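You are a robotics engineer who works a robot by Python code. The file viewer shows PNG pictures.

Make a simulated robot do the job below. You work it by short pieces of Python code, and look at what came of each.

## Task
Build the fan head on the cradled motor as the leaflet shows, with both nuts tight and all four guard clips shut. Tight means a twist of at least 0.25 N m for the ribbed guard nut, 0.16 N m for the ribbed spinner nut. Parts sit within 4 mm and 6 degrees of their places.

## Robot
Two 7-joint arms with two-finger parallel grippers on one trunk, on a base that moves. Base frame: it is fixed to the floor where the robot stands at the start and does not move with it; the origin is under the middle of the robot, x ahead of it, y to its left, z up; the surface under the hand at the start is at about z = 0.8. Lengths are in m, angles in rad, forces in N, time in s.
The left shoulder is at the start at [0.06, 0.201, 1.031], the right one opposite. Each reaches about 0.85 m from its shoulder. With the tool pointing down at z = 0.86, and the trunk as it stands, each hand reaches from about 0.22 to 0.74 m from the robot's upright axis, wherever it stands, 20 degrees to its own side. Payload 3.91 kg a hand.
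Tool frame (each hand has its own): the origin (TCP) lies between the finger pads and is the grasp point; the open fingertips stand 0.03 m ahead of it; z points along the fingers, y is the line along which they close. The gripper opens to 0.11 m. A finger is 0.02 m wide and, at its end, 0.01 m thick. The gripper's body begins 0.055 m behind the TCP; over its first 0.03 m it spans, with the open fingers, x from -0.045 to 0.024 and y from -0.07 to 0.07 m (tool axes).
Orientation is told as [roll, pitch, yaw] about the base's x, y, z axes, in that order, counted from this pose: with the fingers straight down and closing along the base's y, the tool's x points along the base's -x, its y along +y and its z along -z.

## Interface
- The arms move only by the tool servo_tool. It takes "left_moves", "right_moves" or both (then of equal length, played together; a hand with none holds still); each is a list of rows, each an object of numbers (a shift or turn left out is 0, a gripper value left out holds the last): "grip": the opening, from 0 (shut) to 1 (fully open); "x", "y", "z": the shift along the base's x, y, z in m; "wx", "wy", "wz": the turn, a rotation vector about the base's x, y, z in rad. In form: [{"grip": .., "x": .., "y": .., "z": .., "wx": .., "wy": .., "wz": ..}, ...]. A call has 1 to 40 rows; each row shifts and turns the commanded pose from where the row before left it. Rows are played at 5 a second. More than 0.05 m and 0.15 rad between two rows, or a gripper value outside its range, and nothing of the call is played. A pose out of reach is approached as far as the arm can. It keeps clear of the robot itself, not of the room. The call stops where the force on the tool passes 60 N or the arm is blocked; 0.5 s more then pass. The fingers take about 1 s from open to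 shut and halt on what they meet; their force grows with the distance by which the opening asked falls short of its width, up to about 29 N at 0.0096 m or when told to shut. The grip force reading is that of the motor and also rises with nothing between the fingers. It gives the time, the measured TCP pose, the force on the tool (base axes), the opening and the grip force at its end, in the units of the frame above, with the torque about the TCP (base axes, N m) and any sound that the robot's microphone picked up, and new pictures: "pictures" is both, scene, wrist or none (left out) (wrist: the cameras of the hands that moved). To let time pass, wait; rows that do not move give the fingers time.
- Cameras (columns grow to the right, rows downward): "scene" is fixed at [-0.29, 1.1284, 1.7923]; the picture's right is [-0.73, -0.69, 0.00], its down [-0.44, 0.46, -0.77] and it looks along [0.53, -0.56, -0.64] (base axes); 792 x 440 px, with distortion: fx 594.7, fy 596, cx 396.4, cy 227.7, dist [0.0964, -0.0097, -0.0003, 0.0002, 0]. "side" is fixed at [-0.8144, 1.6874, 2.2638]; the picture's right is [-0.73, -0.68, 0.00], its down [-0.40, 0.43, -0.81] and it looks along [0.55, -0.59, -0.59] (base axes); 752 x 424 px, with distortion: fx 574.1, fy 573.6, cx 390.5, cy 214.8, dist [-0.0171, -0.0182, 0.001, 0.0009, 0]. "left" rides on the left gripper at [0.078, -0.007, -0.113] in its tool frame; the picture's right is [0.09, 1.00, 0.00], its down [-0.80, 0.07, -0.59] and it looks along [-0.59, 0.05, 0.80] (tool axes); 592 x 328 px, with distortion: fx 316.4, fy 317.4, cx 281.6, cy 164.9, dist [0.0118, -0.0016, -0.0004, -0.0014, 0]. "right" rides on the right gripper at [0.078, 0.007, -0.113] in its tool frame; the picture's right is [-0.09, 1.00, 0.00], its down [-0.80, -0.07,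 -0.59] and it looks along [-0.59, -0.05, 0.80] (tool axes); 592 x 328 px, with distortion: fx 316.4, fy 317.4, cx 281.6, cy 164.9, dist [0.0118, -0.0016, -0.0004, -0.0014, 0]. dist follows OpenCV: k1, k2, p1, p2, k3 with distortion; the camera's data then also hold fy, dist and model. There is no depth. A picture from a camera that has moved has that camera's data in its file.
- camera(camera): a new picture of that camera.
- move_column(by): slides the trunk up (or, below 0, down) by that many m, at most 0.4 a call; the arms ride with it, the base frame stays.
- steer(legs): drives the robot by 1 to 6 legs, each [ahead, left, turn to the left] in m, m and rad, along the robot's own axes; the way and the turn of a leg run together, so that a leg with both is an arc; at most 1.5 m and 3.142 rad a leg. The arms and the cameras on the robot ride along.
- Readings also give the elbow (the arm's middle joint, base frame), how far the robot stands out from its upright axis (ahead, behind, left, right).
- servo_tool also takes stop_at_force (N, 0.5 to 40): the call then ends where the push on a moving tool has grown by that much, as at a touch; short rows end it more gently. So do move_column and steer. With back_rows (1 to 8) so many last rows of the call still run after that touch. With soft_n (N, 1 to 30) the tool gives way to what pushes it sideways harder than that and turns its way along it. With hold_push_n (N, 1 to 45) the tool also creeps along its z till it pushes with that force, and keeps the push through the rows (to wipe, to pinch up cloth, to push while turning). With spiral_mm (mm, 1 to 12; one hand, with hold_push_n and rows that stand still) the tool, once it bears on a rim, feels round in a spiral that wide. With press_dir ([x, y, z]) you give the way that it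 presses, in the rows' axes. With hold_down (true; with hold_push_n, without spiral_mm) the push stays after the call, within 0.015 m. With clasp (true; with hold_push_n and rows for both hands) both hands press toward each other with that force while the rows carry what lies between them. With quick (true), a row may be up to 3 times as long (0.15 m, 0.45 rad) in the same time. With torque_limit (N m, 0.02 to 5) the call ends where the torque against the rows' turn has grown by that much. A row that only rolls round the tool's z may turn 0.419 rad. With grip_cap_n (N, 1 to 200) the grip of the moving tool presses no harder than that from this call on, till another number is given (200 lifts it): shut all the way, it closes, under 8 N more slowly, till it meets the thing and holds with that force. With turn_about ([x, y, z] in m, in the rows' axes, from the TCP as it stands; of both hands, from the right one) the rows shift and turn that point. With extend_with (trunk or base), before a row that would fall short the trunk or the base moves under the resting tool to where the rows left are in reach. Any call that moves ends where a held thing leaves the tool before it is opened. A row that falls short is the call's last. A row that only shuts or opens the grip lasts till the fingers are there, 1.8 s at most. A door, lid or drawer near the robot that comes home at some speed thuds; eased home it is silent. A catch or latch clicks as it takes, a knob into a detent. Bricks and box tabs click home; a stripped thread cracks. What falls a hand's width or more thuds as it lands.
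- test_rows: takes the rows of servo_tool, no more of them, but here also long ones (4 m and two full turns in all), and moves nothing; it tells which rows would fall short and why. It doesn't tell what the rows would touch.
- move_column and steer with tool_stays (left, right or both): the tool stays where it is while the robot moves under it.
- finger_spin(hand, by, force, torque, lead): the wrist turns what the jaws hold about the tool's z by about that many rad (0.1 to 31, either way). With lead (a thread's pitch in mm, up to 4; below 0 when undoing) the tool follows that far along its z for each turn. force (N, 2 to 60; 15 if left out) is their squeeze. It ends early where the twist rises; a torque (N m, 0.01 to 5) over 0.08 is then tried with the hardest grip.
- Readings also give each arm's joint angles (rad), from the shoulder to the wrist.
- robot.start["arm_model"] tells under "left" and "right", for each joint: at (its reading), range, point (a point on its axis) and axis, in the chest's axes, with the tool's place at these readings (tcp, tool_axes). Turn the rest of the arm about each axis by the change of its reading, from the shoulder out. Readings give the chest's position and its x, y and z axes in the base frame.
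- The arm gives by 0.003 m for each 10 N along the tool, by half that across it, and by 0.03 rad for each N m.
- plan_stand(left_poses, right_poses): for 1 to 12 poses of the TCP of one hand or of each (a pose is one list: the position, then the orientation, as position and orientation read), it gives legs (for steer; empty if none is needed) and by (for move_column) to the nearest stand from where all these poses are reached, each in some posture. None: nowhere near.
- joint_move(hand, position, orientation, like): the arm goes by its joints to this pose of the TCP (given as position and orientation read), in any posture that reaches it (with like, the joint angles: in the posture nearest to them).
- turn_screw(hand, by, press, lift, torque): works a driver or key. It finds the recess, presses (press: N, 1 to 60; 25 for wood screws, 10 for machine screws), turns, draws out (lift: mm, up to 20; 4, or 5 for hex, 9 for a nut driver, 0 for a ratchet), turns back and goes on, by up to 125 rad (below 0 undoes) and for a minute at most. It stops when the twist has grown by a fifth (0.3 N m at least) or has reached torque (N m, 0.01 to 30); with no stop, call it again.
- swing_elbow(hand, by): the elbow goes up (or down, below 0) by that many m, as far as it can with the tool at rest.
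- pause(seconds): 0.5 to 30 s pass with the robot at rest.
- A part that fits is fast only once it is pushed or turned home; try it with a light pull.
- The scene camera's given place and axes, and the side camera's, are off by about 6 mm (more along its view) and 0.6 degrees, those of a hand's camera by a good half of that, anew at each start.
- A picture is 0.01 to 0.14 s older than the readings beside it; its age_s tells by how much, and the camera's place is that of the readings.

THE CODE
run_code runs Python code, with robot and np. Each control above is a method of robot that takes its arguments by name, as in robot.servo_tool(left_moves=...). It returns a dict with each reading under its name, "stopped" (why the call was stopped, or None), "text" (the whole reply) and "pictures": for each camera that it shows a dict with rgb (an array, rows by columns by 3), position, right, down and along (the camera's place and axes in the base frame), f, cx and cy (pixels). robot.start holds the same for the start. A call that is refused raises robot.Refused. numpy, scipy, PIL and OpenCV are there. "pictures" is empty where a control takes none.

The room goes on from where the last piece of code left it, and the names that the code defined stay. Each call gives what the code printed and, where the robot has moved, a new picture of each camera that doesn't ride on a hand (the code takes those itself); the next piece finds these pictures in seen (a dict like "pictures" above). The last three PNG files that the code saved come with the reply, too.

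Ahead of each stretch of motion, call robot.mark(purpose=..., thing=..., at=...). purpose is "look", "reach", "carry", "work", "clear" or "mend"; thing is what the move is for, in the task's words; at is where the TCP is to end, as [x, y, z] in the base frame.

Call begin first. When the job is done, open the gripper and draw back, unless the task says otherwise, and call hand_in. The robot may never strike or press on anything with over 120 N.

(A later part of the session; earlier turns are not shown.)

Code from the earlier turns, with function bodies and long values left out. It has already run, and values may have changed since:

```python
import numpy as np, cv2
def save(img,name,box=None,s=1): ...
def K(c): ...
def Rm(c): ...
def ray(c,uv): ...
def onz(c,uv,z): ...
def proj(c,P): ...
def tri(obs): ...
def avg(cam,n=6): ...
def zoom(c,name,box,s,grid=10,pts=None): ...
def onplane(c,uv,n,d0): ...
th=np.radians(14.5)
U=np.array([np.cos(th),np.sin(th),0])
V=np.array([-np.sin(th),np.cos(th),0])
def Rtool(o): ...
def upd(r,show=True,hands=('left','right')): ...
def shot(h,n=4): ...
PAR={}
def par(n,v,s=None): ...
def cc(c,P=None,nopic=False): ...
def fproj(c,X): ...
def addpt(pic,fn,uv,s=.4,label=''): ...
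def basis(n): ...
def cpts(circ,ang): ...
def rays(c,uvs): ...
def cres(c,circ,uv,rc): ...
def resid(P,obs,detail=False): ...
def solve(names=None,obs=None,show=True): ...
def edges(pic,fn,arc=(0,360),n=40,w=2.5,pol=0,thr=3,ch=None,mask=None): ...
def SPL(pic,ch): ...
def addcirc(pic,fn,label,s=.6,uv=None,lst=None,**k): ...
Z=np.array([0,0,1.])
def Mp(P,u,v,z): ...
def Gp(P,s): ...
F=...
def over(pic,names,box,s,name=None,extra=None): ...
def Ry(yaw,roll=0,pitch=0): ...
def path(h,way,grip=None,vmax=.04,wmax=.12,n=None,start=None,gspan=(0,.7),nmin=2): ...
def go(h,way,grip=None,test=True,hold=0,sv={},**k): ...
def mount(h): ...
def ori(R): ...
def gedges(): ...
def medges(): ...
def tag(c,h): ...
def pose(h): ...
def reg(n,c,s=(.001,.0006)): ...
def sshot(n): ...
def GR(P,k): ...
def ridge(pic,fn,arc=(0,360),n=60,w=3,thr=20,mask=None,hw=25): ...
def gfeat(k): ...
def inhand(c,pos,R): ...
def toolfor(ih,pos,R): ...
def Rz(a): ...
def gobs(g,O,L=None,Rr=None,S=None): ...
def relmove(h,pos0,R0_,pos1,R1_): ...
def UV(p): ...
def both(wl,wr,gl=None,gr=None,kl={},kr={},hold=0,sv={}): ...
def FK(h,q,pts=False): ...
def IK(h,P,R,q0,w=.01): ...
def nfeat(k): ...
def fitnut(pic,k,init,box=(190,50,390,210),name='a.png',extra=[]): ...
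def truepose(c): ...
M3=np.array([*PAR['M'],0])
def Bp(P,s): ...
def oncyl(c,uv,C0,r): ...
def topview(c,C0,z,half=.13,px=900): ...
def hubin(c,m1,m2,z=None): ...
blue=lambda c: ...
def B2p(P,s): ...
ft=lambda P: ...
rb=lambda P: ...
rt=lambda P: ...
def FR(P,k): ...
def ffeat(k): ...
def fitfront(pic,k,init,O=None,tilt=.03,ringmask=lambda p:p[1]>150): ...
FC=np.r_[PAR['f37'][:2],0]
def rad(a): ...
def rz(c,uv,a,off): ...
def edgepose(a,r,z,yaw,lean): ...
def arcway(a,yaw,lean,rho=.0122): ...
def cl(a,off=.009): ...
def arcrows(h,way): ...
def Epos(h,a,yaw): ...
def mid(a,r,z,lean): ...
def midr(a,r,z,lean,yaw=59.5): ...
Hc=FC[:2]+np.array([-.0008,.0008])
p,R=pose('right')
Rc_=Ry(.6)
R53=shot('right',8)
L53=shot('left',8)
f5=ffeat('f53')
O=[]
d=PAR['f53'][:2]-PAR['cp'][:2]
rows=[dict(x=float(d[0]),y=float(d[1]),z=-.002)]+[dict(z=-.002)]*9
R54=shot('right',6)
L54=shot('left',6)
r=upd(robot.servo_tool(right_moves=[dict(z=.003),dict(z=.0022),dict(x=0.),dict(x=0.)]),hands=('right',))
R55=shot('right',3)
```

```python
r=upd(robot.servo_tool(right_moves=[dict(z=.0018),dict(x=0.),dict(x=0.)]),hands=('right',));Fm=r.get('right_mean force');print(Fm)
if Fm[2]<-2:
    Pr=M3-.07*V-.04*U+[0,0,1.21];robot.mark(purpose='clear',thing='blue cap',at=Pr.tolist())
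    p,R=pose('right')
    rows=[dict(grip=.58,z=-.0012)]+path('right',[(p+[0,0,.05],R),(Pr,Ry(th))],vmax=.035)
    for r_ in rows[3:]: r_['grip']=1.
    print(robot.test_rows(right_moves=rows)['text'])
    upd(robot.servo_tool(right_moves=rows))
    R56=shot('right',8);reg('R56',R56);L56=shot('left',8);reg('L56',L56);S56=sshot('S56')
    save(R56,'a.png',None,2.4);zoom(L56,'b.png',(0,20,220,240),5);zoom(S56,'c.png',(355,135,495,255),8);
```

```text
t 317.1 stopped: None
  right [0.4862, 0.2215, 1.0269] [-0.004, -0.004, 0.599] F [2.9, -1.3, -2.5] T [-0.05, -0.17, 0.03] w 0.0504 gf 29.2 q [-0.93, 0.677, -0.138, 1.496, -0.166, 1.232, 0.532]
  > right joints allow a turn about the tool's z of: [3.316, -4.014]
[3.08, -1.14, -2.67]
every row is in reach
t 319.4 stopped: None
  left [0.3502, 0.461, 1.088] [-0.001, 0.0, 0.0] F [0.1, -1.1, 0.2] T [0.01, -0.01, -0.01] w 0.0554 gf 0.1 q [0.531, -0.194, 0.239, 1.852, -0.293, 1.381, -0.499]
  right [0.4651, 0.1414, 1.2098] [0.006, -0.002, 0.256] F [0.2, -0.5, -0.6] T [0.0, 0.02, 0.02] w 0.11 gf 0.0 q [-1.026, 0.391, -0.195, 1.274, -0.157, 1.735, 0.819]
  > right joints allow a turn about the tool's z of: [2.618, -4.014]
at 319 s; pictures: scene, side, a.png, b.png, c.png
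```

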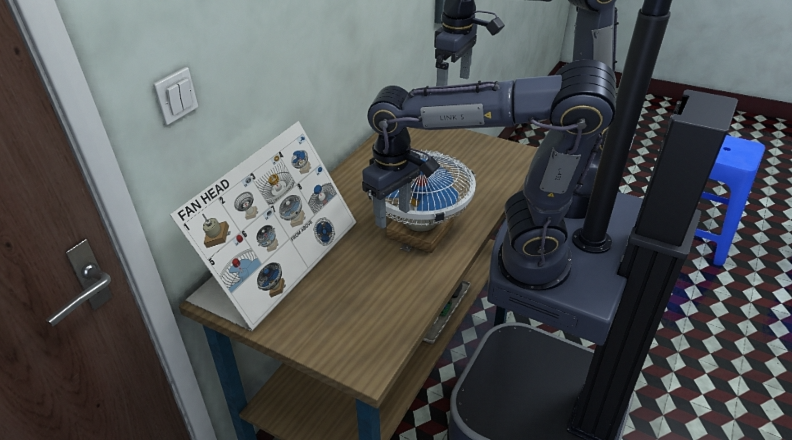

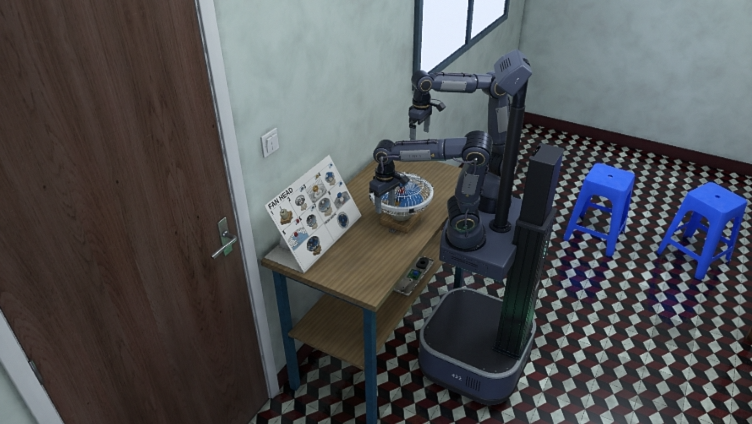

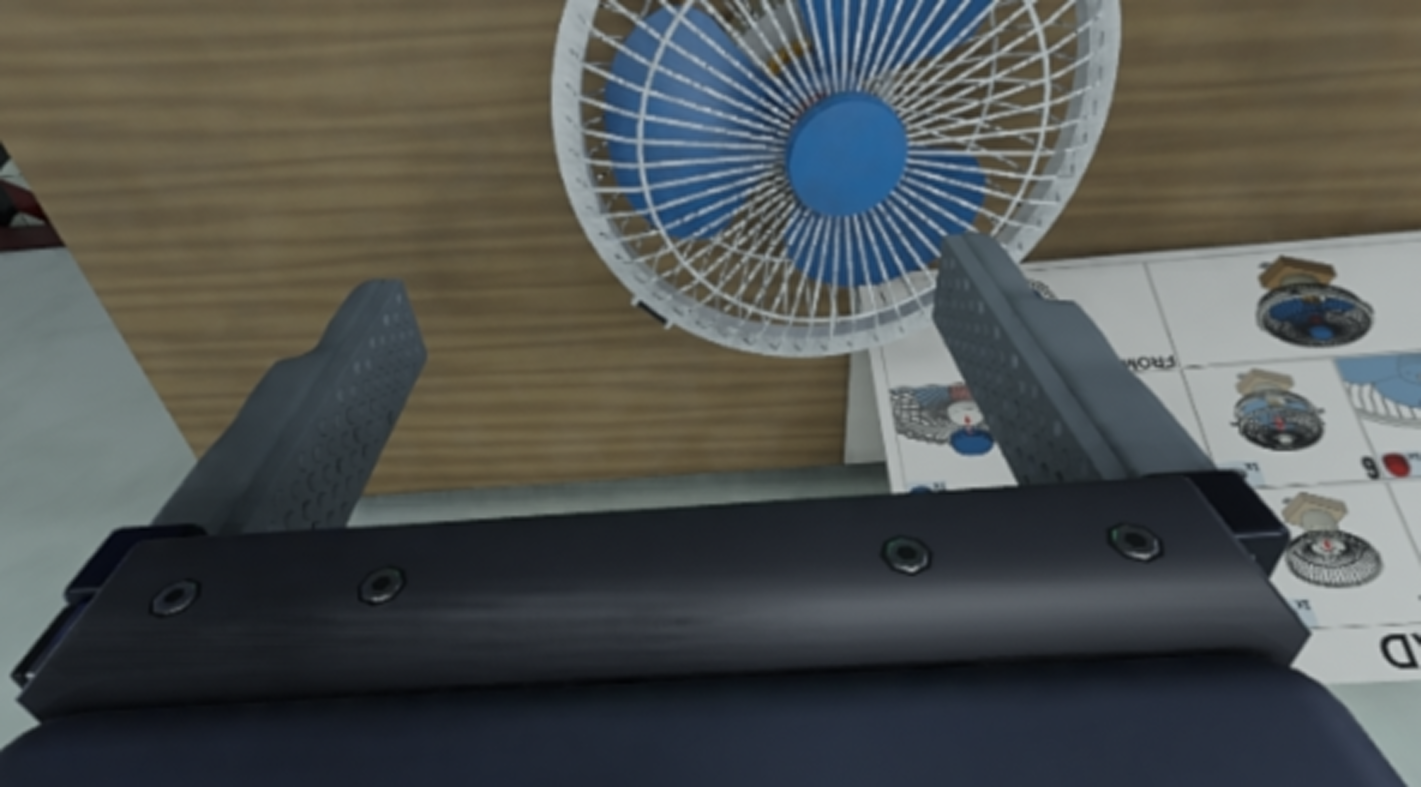

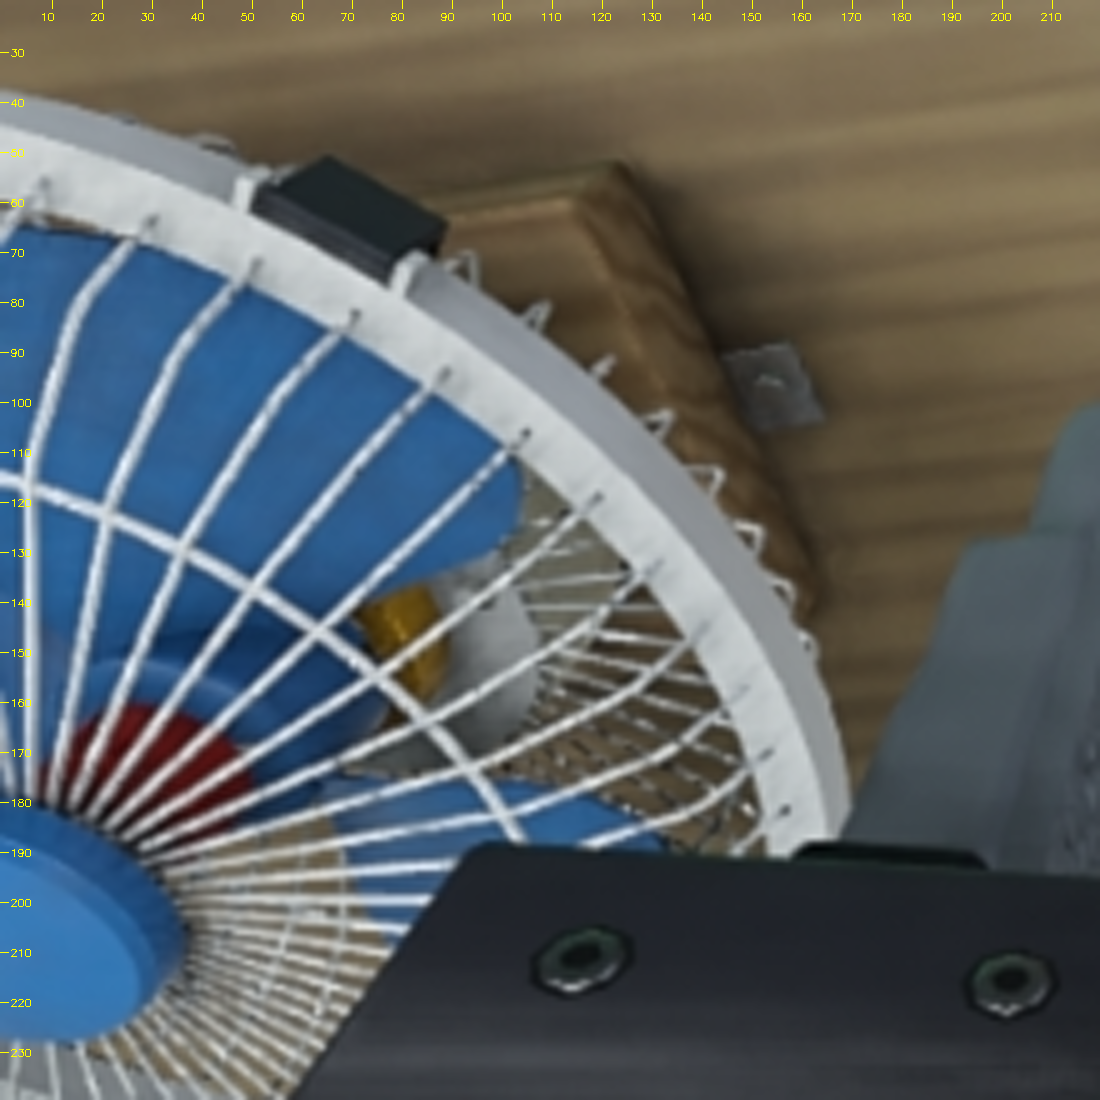

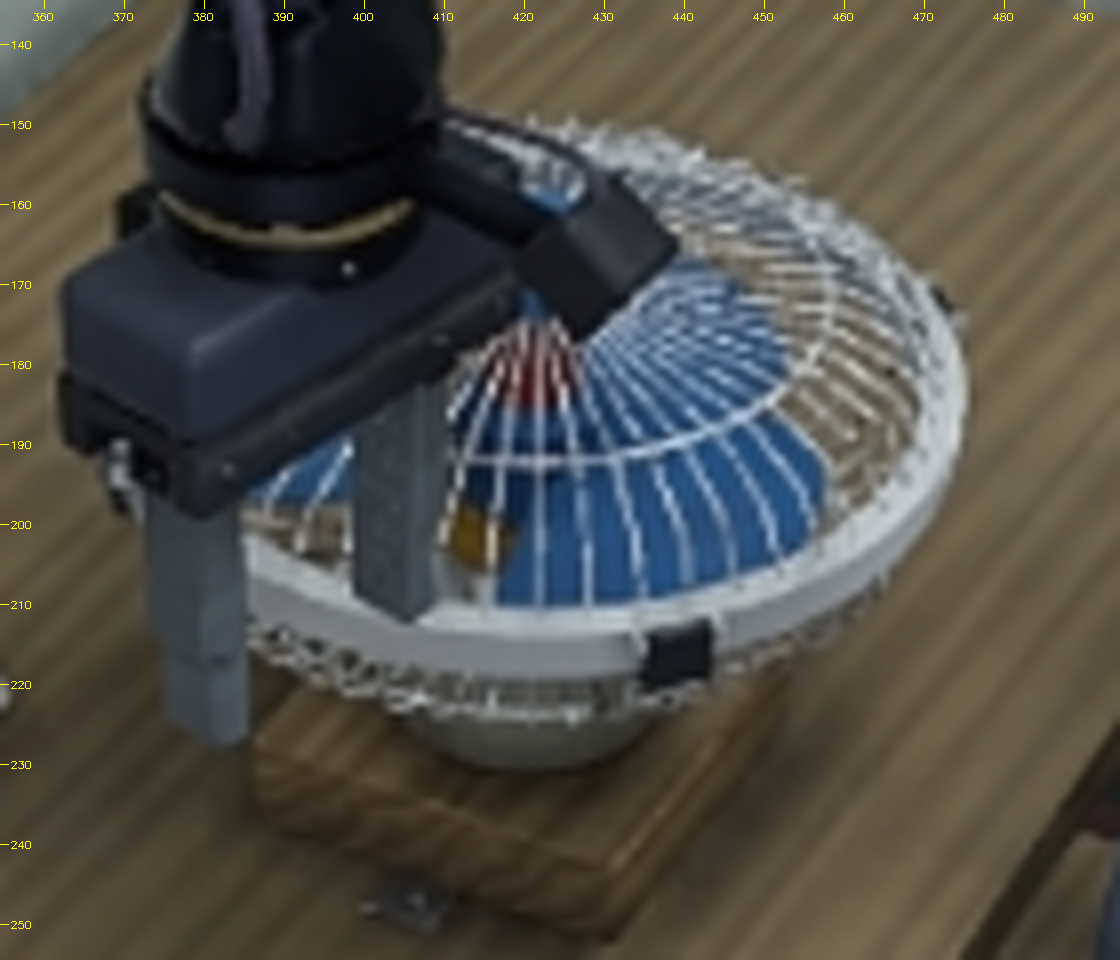

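```python
par('f56',[*Hc,1.002,0,0],[1,1,.01,.03,.03]);f6=ffeat('f56');O=[]
O+=[('pt','L56',F['c1'],np.array([114.3,60.3]),.7,'c1')]
for w in(3,2):
    addcirc('R56',f6['ring'],'ring',uv=ridge('R56',f6['ring'],thr=12,w=w,n=120,mask=lambda p:p[1]>92 and p[0]>385),s=.5,lst=O)
    addcirc('R56',f6['rim'],'rim',pol=-1,arc=(275,320),n=14,thr=25,w=w,lst=O,s=.8)
    addcirc('L56',f6['ring'],'ring',uv=ridge('L56',f6['ring'],thr=12,w=w,n=120,mask=lambda p:p[1]>183),s=.5,lst=O)
    solve(['f56','pic_R56','pic_L56'],O,show=w==2)
resid(PAR,O,True);print('offset from shaft, mm',((PAR['f56'][:2]-PAR['M'])*1000).round(1))
over('R56',[lambda P:(P['f56'][:3]+.003*Z,P['bd'][0],Z),f6['rim']],(220,0,480,160),5,'a.png');zoom(S56,'b.png',(360,180,385,205),24,5);
```

```text
f56 [0.4849 0.22   1.0018 0.0017 0.0038] +- [0.6 0.5 0.6 4.1 5.5]
L56 c1 [-0.4 -0.2]
R56 ring ('n', 75, 'mean', np.float64(-0.01), 'sd', np.float64(0.09))
R56 rim ('n', 14, 'mean', np.float64(0.05), 'sd', np.float64(0.11))
L56 ring ('n', 19, 'mean', np.float64(-0.0), 'sd', np.float64(0.09))
offset from shaft, mm [-2.   1.3]
at 319 s; pictures: a.png, b.png
```

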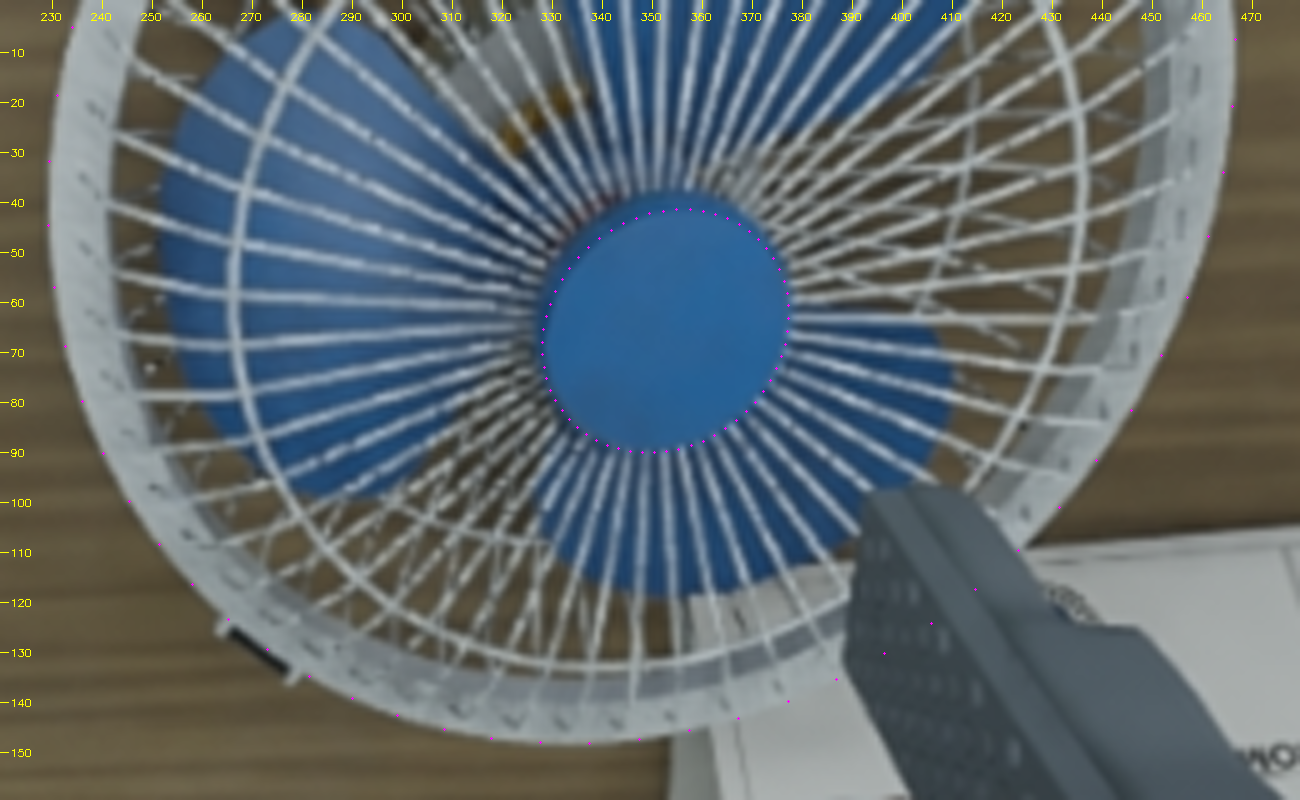

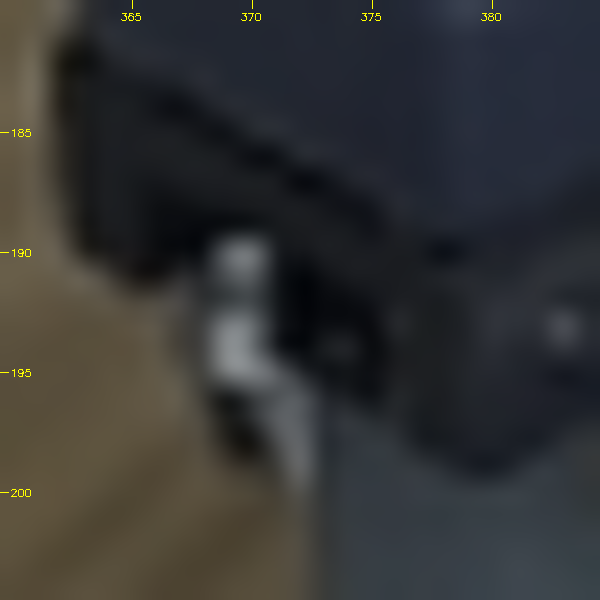

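Request:
hand_in()

```text
Handed in.
```

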